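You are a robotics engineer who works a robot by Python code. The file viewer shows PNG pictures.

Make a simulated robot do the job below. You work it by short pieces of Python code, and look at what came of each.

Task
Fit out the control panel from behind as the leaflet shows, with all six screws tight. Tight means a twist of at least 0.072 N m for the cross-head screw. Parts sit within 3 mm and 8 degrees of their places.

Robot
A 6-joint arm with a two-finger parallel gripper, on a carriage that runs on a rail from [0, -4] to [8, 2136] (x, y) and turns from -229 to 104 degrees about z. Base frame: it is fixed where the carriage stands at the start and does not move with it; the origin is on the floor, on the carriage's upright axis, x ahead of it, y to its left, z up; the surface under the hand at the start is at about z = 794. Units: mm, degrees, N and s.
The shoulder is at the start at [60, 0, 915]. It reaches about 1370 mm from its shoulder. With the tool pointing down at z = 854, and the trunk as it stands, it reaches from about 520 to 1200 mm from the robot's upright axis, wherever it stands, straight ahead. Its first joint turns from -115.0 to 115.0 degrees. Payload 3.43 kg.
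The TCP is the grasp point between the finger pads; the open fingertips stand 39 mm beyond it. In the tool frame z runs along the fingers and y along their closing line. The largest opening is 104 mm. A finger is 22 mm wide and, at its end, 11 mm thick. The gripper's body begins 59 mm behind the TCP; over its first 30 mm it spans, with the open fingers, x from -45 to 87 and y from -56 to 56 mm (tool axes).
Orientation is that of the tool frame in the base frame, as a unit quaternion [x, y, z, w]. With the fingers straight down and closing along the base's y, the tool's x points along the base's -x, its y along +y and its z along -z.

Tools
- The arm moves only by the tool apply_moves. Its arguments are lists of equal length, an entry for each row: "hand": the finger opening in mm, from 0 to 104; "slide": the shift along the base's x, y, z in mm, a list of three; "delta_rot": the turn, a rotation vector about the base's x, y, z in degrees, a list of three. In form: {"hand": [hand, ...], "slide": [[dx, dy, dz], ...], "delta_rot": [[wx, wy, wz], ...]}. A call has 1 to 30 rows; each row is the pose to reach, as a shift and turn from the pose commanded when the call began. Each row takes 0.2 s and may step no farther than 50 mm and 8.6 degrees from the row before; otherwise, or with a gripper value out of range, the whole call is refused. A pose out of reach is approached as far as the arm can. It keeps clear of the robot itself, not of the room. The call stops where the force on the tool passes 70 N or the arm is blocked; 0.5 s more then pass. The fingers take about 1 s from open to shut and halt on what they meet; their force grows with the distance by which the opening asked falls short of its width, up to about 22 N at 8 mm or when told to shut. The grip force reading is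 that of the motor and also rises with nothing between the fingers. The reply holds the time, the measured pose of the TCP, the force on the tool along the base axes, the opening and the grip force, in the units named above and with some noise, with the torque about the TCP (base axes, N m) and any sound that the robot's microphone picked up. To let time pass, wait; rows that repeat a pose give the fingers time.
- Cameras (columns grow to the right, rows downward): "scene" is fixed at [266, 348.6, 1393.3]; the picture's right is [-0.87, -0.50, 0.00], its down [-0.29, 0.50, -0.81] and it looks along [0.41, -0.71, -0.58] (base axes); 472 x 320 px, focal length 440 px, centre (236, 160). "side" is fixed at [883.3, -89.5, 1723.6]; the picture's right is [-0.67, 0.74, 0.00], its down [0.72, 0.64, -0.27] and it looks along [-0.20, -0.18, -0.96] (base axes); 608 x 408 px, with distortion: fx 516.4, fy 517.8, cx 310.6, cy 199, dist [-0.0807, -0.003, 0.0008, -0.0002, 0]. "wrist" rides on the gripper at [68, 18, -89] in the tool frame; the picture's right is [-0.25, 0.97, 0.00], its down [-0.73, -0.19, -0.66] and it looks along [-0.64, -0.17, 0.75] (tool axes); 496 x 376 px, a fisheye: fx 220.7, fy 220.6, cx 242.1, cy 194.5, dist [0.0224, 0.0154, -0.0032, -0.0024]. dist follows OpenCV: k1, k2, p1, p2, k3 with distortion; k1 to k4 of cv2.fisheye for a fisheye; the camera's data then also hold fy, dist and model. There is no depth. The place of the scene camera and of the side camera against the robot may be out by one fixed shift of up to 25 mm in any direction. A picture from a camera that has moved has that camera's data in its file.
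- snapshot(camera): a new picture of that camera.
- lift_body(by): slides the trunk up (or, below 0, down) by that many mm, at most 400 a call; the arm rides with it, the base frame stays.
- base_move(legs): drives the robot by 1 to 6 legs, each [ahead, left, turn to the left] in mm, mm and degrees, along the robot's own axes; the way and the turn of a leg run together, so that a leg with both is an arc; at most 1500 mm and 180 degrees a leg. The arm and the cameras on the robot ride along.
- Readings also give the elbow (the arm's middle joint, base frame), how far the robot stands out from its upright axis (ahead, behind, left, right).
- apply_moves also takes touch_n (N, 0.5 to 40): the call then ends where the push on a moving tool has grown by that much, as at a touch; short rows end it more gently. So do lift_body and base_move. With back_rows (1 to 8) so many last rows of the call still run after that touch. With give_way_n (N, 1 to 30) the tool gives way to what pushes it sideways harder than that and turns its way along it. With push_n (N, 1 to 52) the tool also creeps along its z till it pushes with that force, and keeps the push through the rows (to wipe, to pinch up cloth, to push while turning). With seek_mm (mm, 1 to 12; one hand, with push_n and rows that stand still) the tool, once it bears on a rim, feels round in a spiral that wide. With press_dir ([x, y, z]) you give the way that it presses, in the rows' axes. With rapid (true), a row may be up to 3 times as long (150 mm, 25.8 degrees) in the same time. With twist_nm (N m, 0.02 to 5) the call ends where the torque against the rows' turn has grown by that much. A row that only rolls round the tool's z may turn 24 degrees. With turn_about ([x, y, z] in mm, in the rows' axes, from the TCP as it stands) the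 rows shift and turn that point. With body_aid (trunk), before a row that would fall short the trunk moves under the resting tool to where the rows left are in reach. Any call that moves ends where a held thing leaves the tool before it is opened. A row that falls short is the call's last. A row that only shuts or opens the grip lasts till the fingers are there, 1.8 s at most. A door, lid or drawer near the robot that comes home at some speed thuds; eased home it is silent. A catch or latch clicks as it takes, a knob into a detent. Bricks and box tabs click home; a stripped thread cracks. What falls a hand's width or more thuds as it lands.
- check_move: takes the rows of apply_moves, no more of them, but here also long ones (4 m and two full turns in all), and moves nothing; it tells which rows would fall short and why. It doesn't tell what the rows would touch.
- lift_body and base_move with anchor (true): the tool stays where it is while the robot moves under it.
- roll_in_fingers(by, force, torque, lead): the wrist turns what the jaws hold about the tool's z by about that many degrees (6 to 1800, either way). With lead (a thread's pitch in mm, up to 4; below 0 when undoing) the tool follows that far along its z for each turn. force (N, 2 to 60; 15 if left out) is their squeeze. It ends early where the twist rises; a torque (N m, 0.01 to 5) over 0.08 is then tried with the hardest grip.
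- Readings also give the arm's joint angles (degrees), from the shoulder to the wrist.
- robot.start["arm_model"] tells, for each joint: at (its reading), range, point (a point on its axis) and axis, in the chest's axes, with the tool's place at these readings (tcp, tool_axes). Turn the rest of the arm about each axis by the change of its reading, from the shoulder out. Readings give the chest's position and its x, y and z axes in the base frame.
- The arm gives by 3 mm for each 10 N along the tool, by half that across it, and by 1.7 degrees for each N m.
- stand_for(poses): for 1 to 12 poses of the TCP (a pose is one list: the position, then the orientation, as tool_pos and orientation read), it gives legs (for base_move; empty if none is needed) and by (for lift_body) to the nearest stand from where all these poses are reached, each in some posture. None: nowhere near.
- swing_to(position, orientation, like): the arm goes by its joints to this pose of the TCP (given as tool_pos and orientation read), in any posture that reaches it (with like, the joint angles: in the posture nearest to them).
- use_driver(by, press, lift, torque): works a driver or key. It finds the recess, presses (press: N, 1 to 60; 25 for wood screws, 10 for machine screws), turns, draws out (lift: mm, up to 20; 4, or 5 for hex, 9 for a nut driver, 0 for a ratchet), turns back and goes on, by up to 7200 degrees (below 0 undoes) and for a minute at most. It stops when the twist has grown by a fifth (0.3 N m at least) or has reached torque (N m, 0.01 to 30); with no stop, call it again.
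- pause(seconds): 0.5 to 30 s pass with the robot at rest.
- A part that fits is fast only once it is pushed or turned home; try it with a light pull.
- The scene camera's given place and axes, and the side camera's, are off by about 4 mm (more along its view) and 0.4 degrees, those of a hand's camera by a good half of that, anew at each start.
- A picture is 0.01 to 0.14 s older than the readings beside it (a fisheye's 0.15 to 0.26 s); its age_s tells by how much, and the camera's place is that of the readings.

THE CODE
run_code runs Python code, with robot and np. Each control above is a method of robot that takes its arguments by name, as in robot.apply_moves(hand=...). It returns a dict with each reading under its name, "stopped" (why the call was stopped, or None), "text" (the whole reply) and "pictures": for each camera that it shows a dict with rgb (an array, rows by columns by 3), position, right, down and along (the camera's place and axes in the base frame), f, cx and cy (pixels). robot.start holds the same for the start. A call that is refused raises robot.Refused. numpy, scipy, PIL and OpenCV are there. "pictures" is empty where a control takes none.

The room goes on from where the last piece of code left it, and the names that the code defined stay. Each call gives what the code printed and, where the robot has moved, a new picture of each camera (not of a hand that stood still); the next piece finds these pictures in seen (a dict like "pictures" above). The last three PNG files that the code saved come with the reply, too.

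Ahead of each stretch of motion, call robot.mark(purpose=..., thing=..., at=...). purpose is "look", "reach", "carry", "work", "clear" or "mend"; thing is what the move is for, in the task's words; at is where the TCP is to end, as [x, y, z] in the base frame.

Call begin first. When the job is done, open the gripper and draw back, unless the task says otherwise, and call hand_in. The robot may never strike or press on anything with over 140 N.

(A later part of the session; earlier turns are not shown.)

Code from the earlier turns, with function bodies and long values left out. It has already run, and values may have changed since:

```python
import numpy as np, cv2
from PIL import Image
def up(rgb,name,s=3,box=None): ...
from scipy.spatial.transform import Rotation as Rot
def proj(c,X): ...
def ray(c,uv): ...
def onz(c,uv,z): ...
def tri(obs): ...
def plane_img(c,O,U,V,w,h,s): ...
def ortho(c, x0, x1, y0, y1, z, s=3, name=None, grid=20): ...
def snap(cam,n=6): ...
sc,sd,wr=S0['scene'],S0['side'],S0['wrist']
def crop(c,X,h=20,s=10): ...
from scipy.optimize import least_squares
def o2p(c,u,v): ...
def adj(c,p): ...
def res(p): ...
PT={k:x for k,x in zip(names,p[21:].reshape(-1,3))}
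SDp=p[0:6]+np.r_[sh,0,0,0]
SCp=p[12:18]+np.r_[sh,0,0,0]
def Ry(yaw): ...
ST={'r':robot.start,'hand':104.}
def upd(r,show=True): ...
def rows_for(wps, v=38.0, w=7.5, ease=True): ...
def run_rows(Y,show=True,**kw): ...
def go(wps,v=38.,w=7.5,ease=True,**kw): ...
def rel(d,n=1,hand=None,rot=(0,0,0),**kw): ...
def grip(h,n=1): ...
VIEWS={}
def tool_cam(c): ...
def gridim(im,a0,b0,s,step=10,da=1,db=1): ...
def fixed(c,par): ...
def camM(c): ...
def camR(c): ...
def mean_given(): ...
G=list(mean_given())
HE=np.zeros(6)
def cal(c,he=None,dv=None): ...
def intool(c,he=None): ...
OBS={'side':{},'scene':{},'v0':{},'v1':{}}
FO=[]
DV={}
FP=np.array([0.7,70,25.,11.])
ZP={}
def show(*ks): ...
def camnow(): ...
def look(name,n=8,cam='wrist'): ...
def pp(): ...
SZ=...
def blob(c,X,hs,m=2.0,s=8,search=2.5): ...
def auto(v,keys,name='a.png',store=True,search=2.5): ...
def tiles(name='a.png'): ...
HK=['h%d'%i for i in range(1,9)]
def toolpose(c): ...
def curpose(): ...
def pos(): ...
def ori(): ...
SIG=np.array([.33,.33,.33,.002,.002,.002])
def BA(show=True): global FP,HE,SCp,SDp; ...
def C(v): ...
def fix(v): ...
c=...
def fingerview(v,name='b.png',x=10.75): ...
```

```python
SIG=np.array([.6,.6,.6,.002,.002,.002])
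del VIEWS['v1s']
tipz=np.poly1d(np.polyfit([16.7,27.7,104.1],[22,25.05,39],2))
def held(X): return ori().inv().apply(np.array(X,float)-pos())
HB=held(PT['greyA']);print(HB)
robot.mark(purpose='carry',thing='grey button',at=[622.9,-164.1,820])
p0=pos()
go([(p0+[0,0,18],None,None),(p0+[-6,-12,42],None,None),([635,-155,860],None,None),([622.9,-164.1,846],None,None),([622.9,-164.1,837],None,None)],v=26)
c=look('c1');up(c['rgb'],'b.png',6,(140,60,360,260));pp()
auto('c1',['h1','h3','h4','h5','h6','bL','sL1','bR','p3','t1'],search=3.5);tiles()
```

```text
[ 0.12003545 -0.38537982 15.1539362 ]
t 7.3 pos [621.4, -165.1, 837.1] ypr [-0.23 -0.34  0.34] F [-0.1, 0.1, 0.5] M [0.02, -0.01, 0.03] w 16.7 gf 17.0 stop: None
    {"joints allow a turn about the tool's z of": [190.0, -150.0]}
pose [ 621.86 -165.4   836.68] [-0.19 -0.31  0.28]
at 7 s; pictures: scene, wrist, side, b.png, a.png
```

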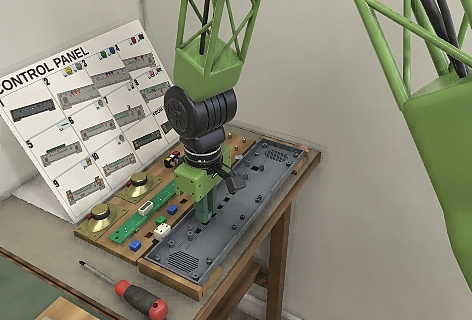

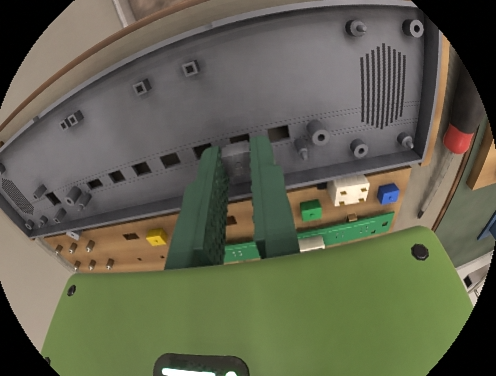

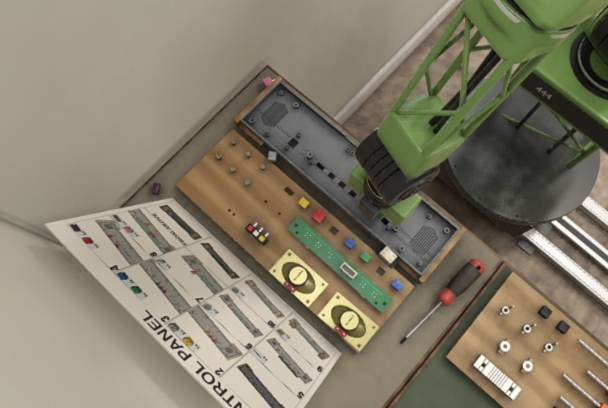

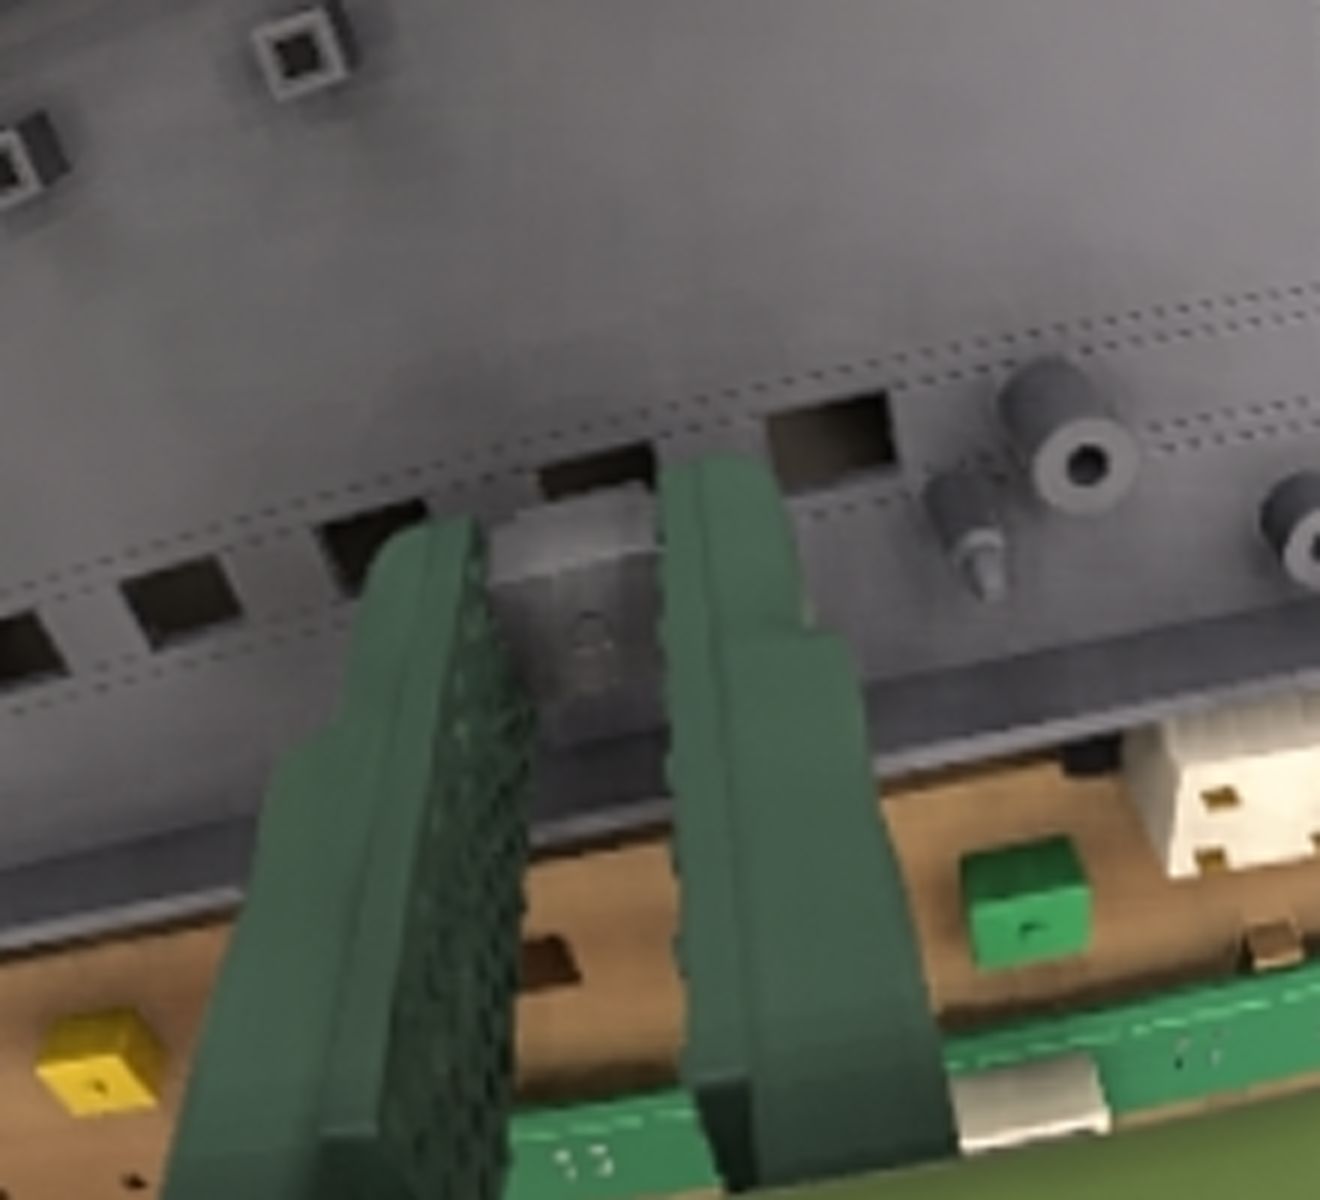

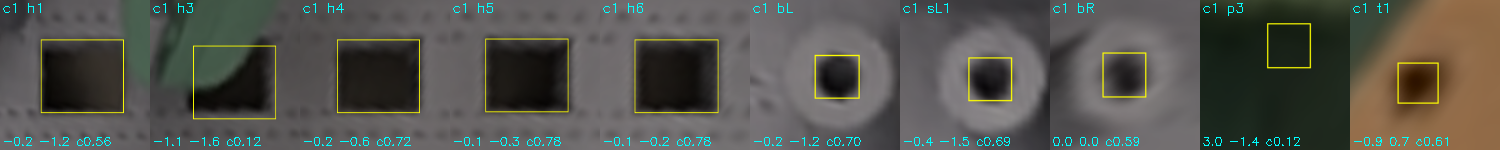

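```python
PANEL=HK+['bL','bR','sL1','sL2','sR1','sR2','rA','rB']
FEAT=set(PANEL+['t1','t2','p1','p2','p3','p4'])
def occluded(c,X):
    # crude test: does the ray to X pass the fingers or the gripper's body
    Xt=c['TR'].inv().apply(np.array(X)-c['TP']);o=G[0]+HE[:3];t=np.linspace(0,1,120)[:,None];Q=o+(Xt-o)*t
    w=c['w']/2;tz=tipz(c['w'])
    fin=(abs(Q[:,0])<12.5)&(abs(Q[:,1])>w-1.5)&(abs(Q[:,1])<w+15)&(Q[:,2]<tz+1)
    body=(abs(Q[:,0])<31)&(abs(Q[:,1])<58)&(Q[:,2]<-57)
    return bool((fin|body).any())
def locate(v,keys=None,skip=(),verbose=True):
    keys=[k for k in (keys or sorted(FEAT)) if k not in skip];DV[v]=np.zeros(6)
    for it,search in enumerate((4,2,1.5)):
        c=C(v);O={};Wt={}
        for k in keys:
            hx,hy=SZ[k];cs=[PT[k]+[a*(hx+1),b*(hy+1),0] for a in(-1,1) for b in(-1,1)]
            uv=proj(c,np.array(cs))
            if uv.min()<2 or uv[:,0].max()>493 or uv[:,1].max()>373 or np.hypot(*(uv-[c['cx'],c['cy']]).T).max()>252: continue
            d=PT[k]-c['position']
            if -d[2]/np.linalg.norm(d)<0.45: continue
            if any(occluded(c,X) for X in cs): continue
            Y,con,im=blob(c,PT[k],SZ[k],search=search)
            if Y is None or con<0.38: continue
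            O[k]=proj(c,Y)
        if len(O)<3: print('too few',list(O));OBS[v]={};return None
        for rep in range(2):
            ks=list(O);X=np.array([PT[k] for k in ks]);UV=np.array([O[k] for k in ks])
            f=lambda x:np.r_[((proj(cal(VIEWS[v],dv=x),X)-UV)/0.2).ravel(),x/SIG]
            s=least_squares(f,DV[v],loss='cauchy',f_scale=2.,x_scale=SIG);DV[v]=s.x
            e=np.linalg.norm(proj(C(v),X)-UV,axis=1)
            O={k:O[k] for k,ee in zip(ks,e) if ee<(1.5 if it==0 else 0.8)}
            if len(O)<3:break
    OBS[v]=O
    if verbose: print(v,'n',len(O),'rms %.2f'%np.sqrt((e[e<0.8]**2).mean()),'dv',np.round(np.r_[DV[v][:3],np.degrees(DV[v][3:])],2),' '.join(O))
    return O
def see(v,**kw):
    look(v)
    if locate(v,**kw): fix(v)
    return C(v)
locate('c1',skip=['h2']);BA();fix('c1');show(*PANEL)
def zoom(c,X,half=40,s=12,lines=(),name=None,gain=1.):
    u,v=proj(c,X);M=np.array([[1/s,0,u-half],[0,1/s,v-half]],np.float32)
    im=cv2.warpAffine(c['rgb'],M,(int(2*half*s),int(2*half*s)),flags=cv2.INTER_CUBIC|cv2.WARP_INVERSE_MAP)
    im=np.clip(im*gain,0,255).astype(np.uint8)
    for L,col in lines:
        q=(proj(c,np.array(L))-[u-half,v-half])*s
        if len(q)==1: cv2.drawMarker(im,tuple(int(round(a)) for a in q[0]),col,cv2.MARKER_CROSS,12,1)
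        else: cv2.polylines(im,[np.round(q).astype(np.int32)],True,col,1,cv2.LINE_AA)
    if name: Image.fromarray(im).save(name)
    return im
def rect(X,hx,hy,yaw=0):
    R=Rot.from_euler('z',yaw,degrees=True);return [np.array(X)+R.apply([a*hx,b*hy,0]) for a,b in((1,1),(1,-1),(-1,-1),(-1,1))]
c=C('c1');B=c['TP']+c['TR'].apply([HB[0],0,HB[2]]);print('button top',B)
YE,CY,MG=(255,255,0),(0,255,255),(255,0,255)
zoom(c,B-[0,0,8],30,16,[(rect(B,7.2,8.7),YE),(rect(B-[0,0,10.2],7.2,8.7),YE),(rect(B-[0,0,22],4.7,6.2),CY),(rect(PT['h2'],5.2,6.7),MG)],'a.png',1.6);
```

```text
c1 n 11 rms 0.13 dv [-0.42  1.03  0.86 -0.01 -0.09  0.01] bL bR h4 h5 h6 h7 h8 rA rB sL1 sL2
cam in tool [ 65.76  19.13 -88.6 ] rot [-0.01 -0.3   0.1 ] FP [ 0.84 70.01 24.99 10.74]
side 48 rms 0.16 max 0.71 
scene 47 rms 0.27 max 2.04 
v0 46 rms 0.07 max 0.26 [ 0.45 -0.27 -0.02 -0.02 -0.04 -0.05]
v1 21 rms 0.10 max 0.33 [-0.24 -0.82  0.89 -0.03  0.05  0.03]
v2 10 rms 0.10 max 0.21 [ 0.02  0.07 -0.44 -0.   -0.08 -0.06]
g1 8 rms 0.06 max 0.13 [-0.05  0.24 -1.86  0.01  0.03  0.08]
c1 11 rms 0.03 max 0.08 [-0.11  0.66  0.73 -0.02 -0.02 -0.  ]
pose [ 621.66 -164.68  837.49] [-0.2  -0.34  0.27]
h1 [ 622.8 -138.2  795.1]; h2 [ 622.6 -164.4  795. ]; h3 [ 622.5 -190.6  794.8]; h4 [ 622.4 -216.6  794.8]; h5 [ 622.3 -242.7  794.8]; h6 [ 622.3 -268.9  794.8]; h7 [ 622.2 -297.2  794.5]; h8 [ 621.5 -367.4  794.6]; bL [ 622.8 -114.1  810.4]; bR [ 622.1 -323.3  809.8]; sL1 [643.  -83.1 803.5]; sL2 [563.1 -42.3 802.8]; sR1 [ 641.4 -454.9  803. ]; sR2 [ 561.4 -414.3  802.6]; rA [ 566.6 -177.1  803.2]; rB [ 566.5 -209.2  803.1]; 
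button top [ 621.63007593 -164.60847876  822.33954234]
at 7 s; pictures: a.png
```

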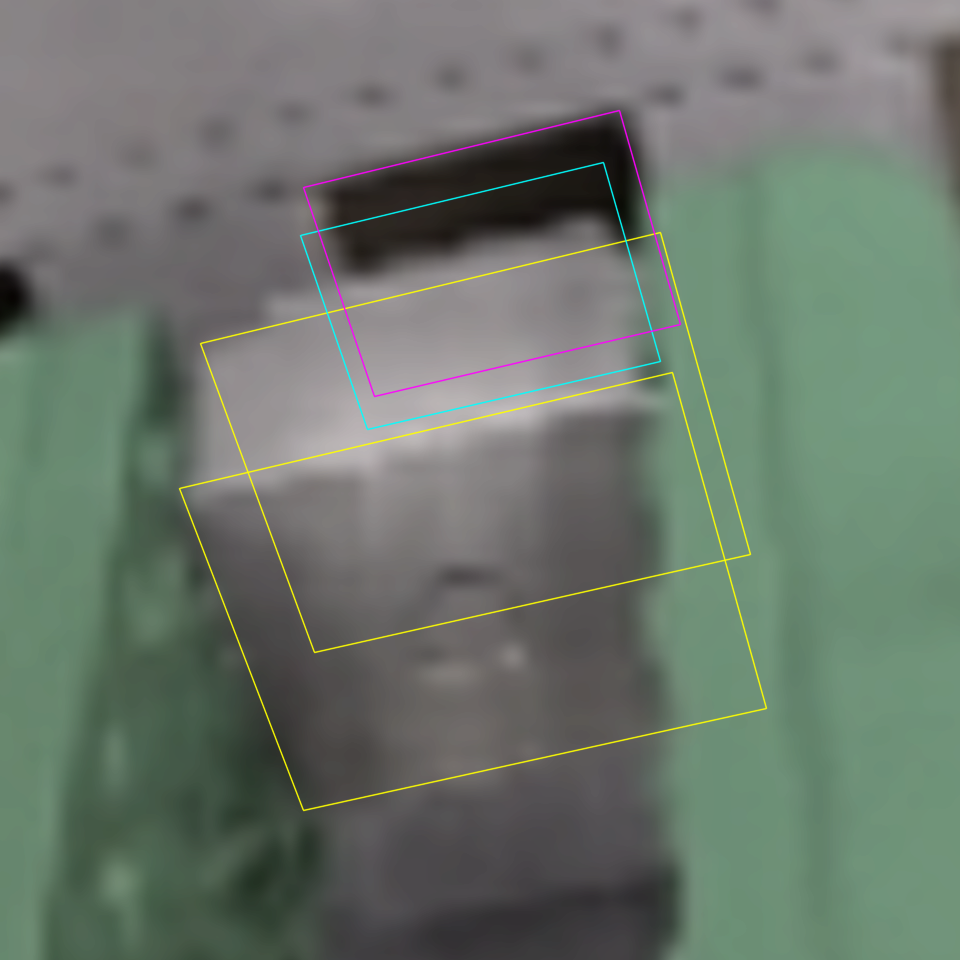

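```python
ims=[]
for v in('v2','g1'):
    row=[]
    for k in('blueA','greyA','green','blueB'):
        B=PT[k];row.append(zoom(C(v),B-[0,0,4],22,9,[(rect(B,7.2,8.6),YE),(rect(B-[0,0,10.2],7.2,8.6),CY),([B],MG)],None,1.4))
    ims.append(np.hstack(row))
Image.fromarray(np.vstack(ims)).save('a.png');show('blueA','greyA','green','blueB','t1')
print(C('g1')['TR'].inv().apply(PT['greyA']-C('g1')['TP']))
ortho(C('c1'),605,640,-185,-145,822.3,24,'b.png',5);
```

```text
blueA [698.6 -48.  802.3]; greyA [698.5 -85.4 802.3]; green [ 698.4 -123.   802.4]; blueB [ 698.3 -160.3  802.2]; t1 [ 740.8 -292.9  792.2]; 
[ 0.4444612  -0.36136551 14.69277645]
at 7 s; pictures: a.png, b.png
```

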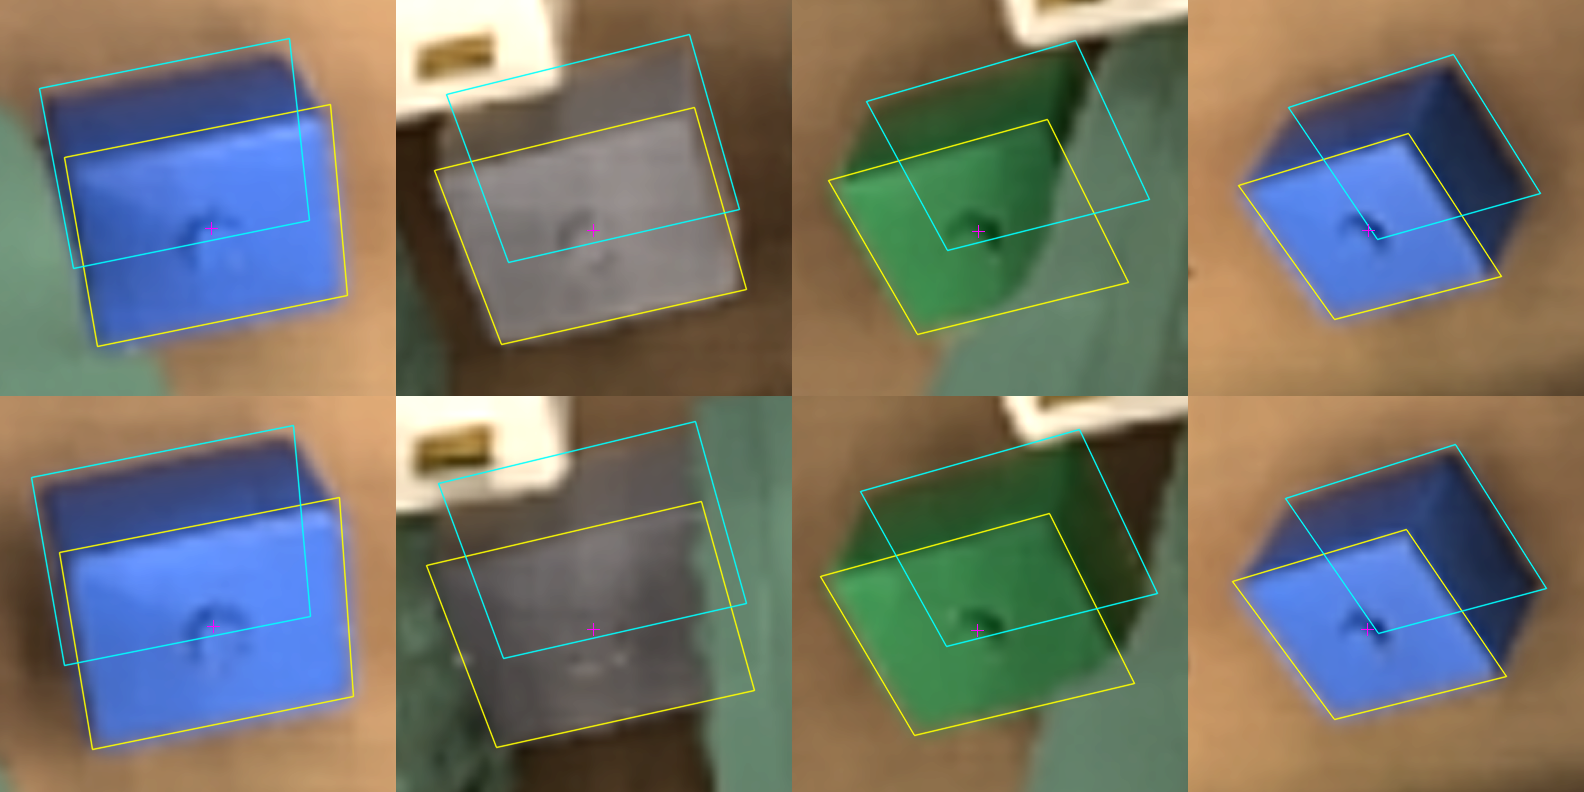

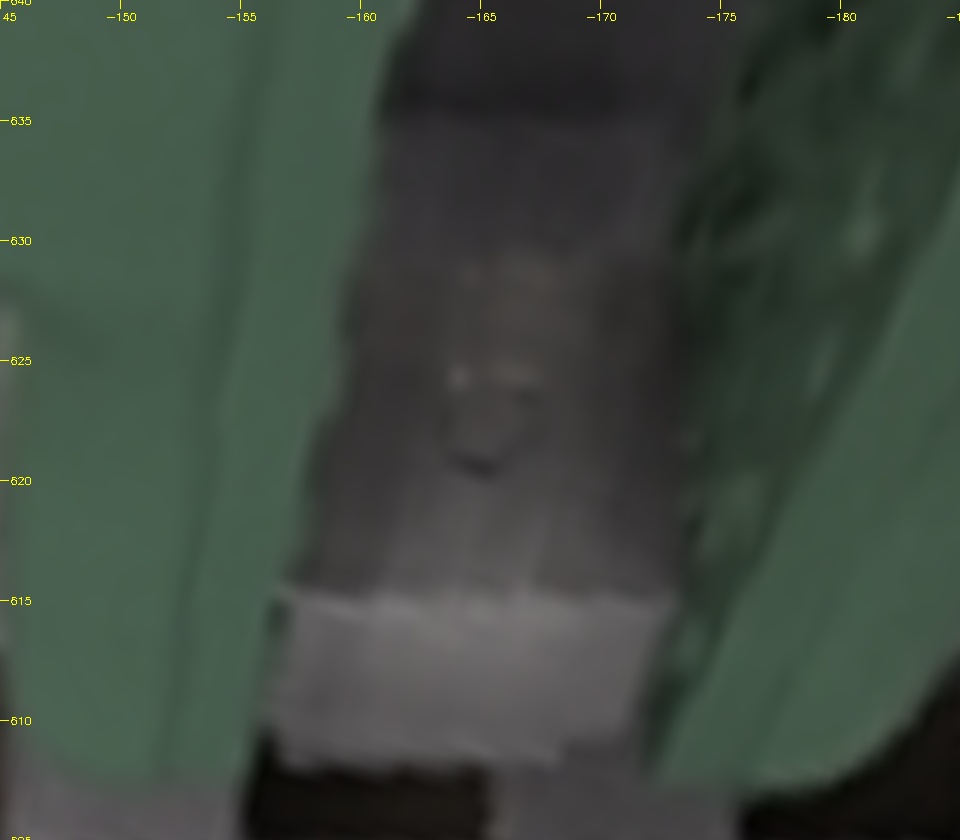

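```python
def lower(dxy,free,total,tn=3,step=2.5,**kw):
    h=ST['hand'];Y=[[dxy[0],dxy[1],-free,0,0,0,h]]
    n=int(np.ceil((total-free)/step))
    Y+=[[dxy[0],dxy[1],-(free+(total-free)*(i+1)/n),0,0,0,h] for i in range(n)]
    return run_rows(Y,touch_n=tn,**kw)
lower([0.6,0.3],5,19)
c=see('c1b',skip=['h1','h2','h3']);zoom(c,PT['h2'],50,10,name='a.png',gain=1.4);
```

```text
t 8.9 pos [623.3, -165.0, 828.0] ypr [-0.23 -0.34  0.34] F [-0.5, 2.4, 1.0] M [0.03, -0.02, -0.02] w 16.7 gf 17.0 stop: stopped in row 6: the force on the tool changed by as much as was asked; the commanded pose now lies on the row's line, as far along as the tool got
    {"joints allow a turn about the tool's z of": [190.0, -150.0], 'stopped in row 6': "the force on the tool changed by as much as was asked; the commanded pose now lies on the row's line, as far along as the tool got"}
c1b n 10 rms 0.08 dv [-0.44  0.41 -2.34 -0.08 -0.04  0.  ] bL bR h4 h5 h6 h7 h8 rA rB sL1
pose [ 622.89 -164.68  825.28] [-0.19 -0.33  0.24]
at 9 s; pictures: scene, wrist, side, a.png
```

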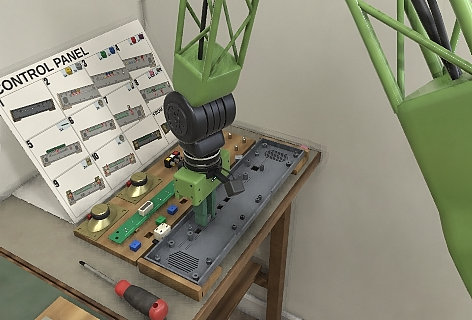

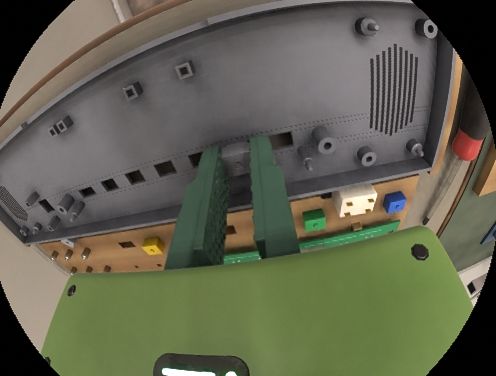

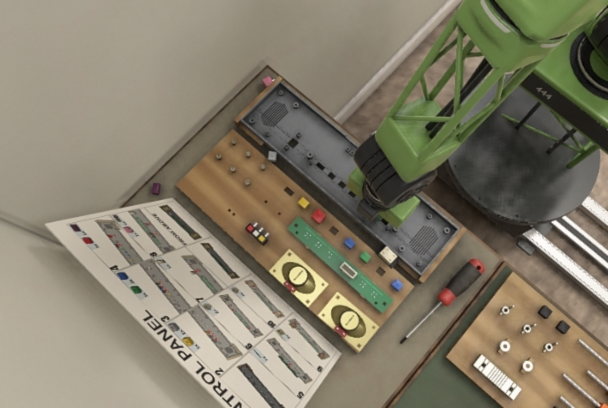

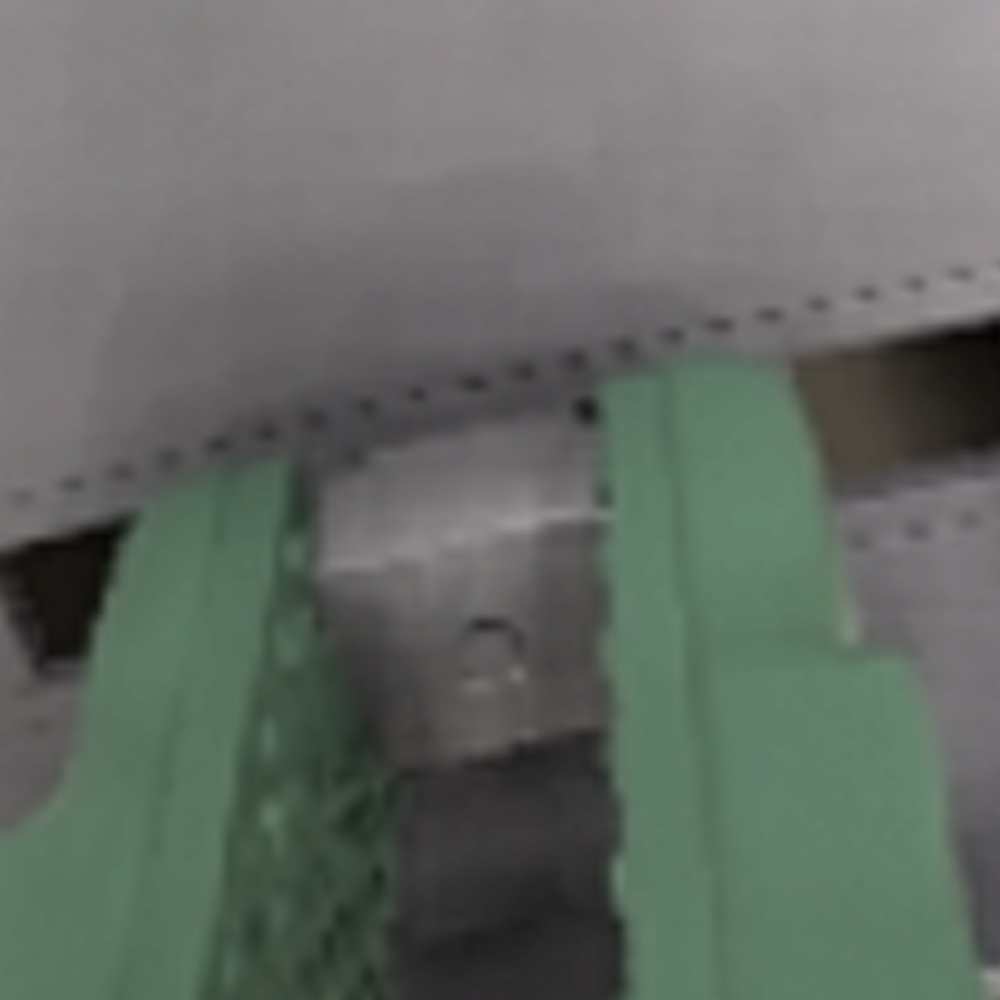

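```python
print(ST['r']['text'])
upd(robot.pause(seconds=0.5))
c=see('c1c',skip=['h1','h2','h3'])
B=c['TP']+c['TR'].apply([0.1,0,14.7]);print(B,PT['h2'])
zoom(c,B-[0,0,8],30,16,[(rect(B,7.2,8.7),YE),(rect(B-[0,0,10.2],7.2,8.7),YE),(rect(PT['h2'],5.2,6.7),MG)],'a.png',1.6);
```

```text
t: 8.9
tool_pos: [623.3, -165.0, 828.0]
orientation: [0.002, 1.0, 0.003, 0.003]
wrist_force: [-0.5, 2.4, 1.0]
moment: [0.03, -0.02, -0.02]
grip_width: 16.7
gripper_force: 17.0
joint angles: [16.5, 32.7, 0.0, 130.9, 1.2, 16.2, -17.4]
elbow: [454.7, -119.4, 1468.2]
joints allow a turn about the tool's z of: [190.0, -150.0]
trunk travel left (down, up): [-530.0, 460.0]
robot x, y, heading: [-1.3, 1.6, -0.0]
stands out: [688.0, 293.0, 2367.0, 247.0]
chest position: [-0.9, -0.3, 913.5]
chest axes: [[1.0, 0.0, 0.0001], [0.0, 1.0, -0.0001], [-0.0001, 0.0001, 1.0]]
stopped in row 6: the force on the tool changed by as much as was asked; the commanded pose now lies on the row's line, as far along as the tool got
t 9.4 pos [623.4, -165.0, 828.0] ypr [-0.23 -0.34  0.34] F [-0.2, 2.9, 1.4] M [0.07, -0.01, 0.0] w 16.7 gf 16.6 stop: None
    {'mean force': [0.15, 1.68, 0.81]}
c1c n 10 rms 0.13 dv [-0.11 -0.08 -2.07  0.   -0.03  0.01] bL bR h4 h5 h6 h7 h8 rA rB sL1
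pose [ 623.31 -165.17  825.54] [-0.18 -0.31  0.32]
[ 623.29162854 -165.08595248  810.84442858] [ 622.63479663 -164.41150671  794.988963  ]
at 9 s; pictures: scene, wrist, side, a.png
```

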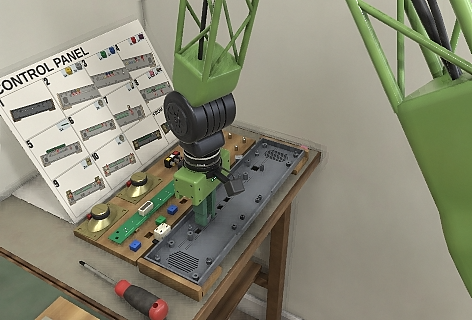

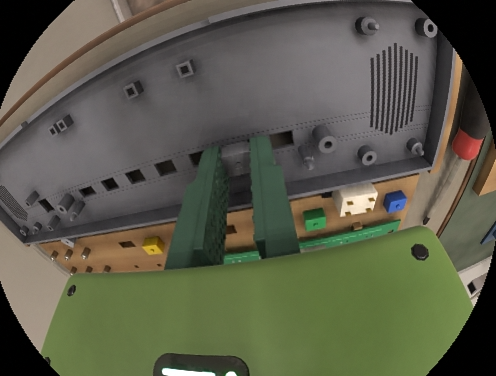

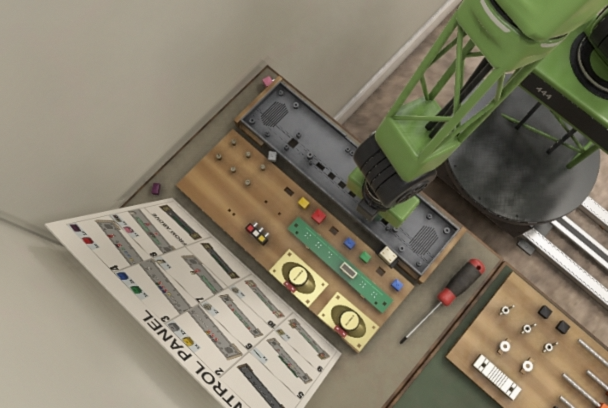

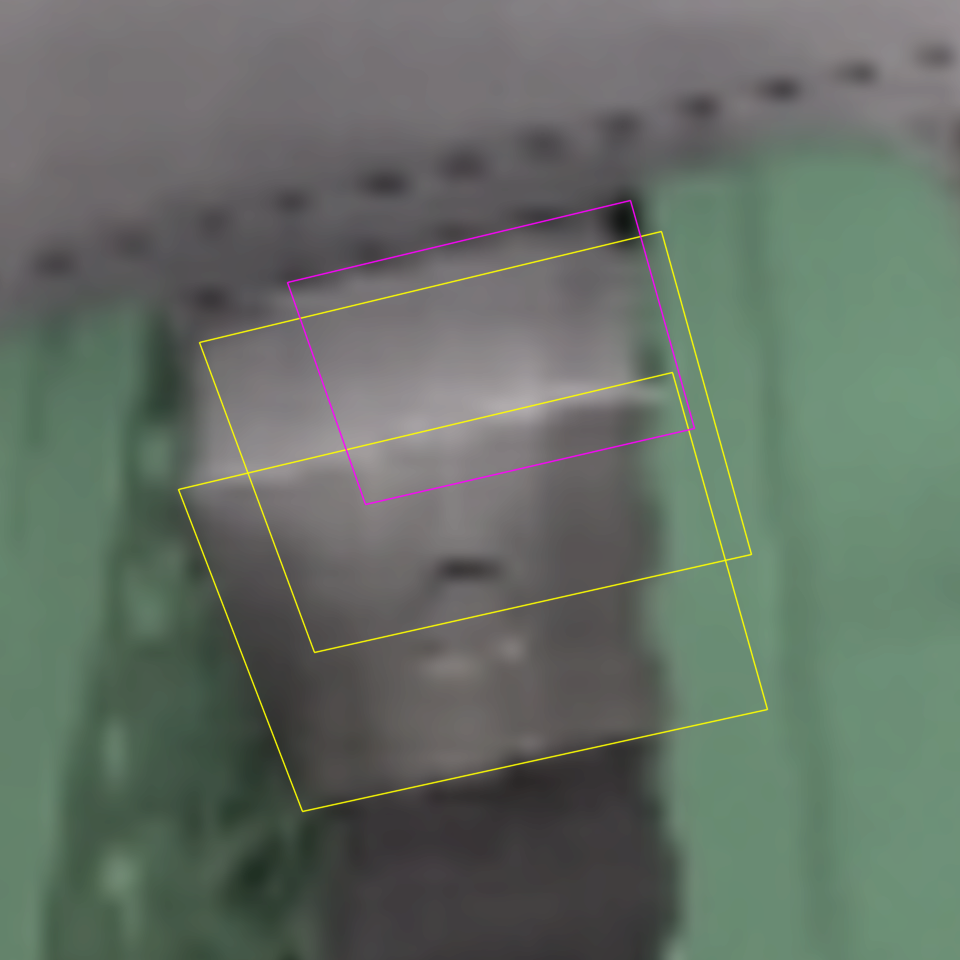

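```python
lower([-0.4,0.9],0,7.5,tn=4)
c=see('c1d',skip=['h1','h2','h3'])
B=c['TP']+c['TR'].apply([0.1,0,14.7]);print(B,PT['h2'])
zoom(c,B-[0,0,8],30,16,[(rect(B,7.2,8.7),YE),(rect(B-[0,0,10.2],7.2,8.7),YE),(rect(PT['h2'],5.2,6.7),MG)],'a.png',1.6);
```

```text
t 10.9 pos [623.1, -165.5, 822.8] ypr [-0.23 -0.34  0.34] F [-0.4, 0.0, -0.7] M [0.0, 0.01, -0.01] w 16.7 gf 16.7 stop: stopped in row 4: the force on the tool changed by as much as was asked; the commanded pose now lies on the row's line, as far along as the tool got
    {"joints allow a turn about the tool's z of": [190.0, -150.0], 'stopped in row 4': "the force on the tool changed by as much as was asked; the commanded pose now lies on the row's line, as far along as the tool got"}
c1d n 9 rms 0.11 dv [ 0.45  0.33 -2.61 -0.04 -0.02  0.03] bL bR h4 h5 h6 h7 rA rB sL1
pose [ 623.11 -164.57  820.59] [-0.19 -0.37  0.25]
[ 623.10197767 -164.50673388  805.89326588] [ 622.63479663 -164.41150671  794.988963  ]
at 11 s; pictures: scene, wrist, side, a.png
```

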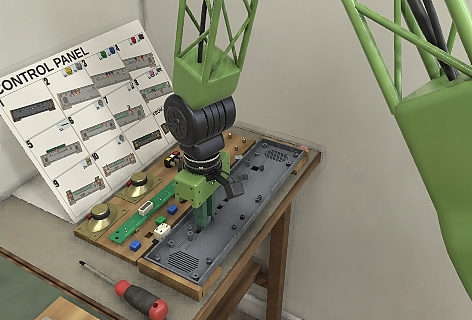

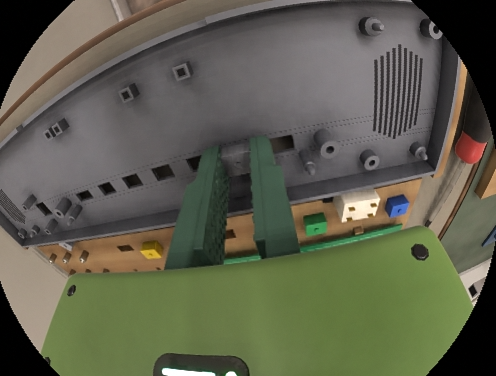

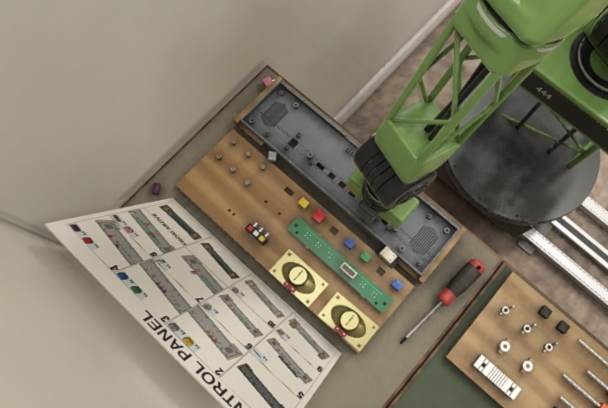

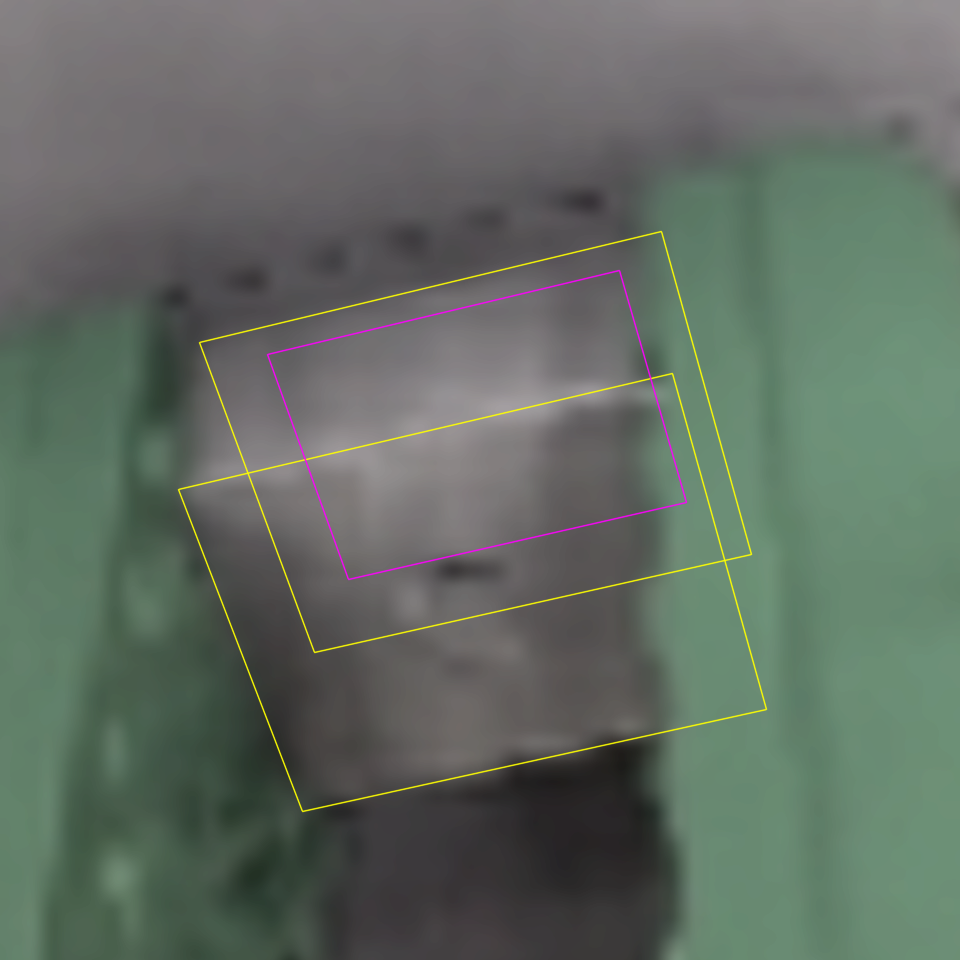

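```python
FEAT-={'h2'}
robot.mark(purpose='clear',thing='grey button',at=[623,-164.5,850])
grip(22)
p0=pos()
robot.mark(purpose='reach',thing='loose grey button',at=[676,-377,846])
go([(p0+[0,0,22],None,22),(p0+[10,-40,50],None,26),([670,-355,868],Ry(0),32),([676,-377,848],Ry(0),32)],v=36)
c=see('v3');up(c['rgb'],'a.png',3)
X=PT['greyB']
Image.fromarray(np.hstack([zoom(c,X,30,12,gain=1.3),zoom(C('v1'),X,15,24,gain=1.3)])).save('b.png')
ortho(c,640,720,-420,-340,804,14,'c.png',5);
```

```text
t 11.4 pos [623.0, -165.5, 822.8] ypr [-0.23 -0.34  0.34] F [0.4, -0.1, 0.5] M [0.01, 0.02, 0.0] w 22.3 gf 0.2 stop: None
    {'mean force': [-0.03, -0.3, -0.28], "joints allow a turn about the tool's z of": [190.0, -150.0]}
t 13.1 pos [656.7, -302.4, 870.6] ypr [-0.11 -0.    0.34] F [0.5, 0.4, 0.0] M [0.0, 0.02, 0.03] w 30.8 gf 0.0 stop: None
    {'out of reach, approached as far as the arm can': "row 6 (row 6: the arm would meet the robot's body; short by 8.0 mm and 0.0 degrees)", "joints allow a turn about the tool's z of": [0.0, -140.0]}
v3 n 13 rms 0.17 dv [-1.09 -0.15 -2.42  0.1   0.03 -0.03] bR h1 h3 h4 h5 h6 h7 h8 p1 p2 sR1 sR2 t2
pose [ 655.37 -302.16  867.28] [-0.19  0.08  0.49]
at 13 s; pictures: scene, wrist, side, a.png, b.png, c.png
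```

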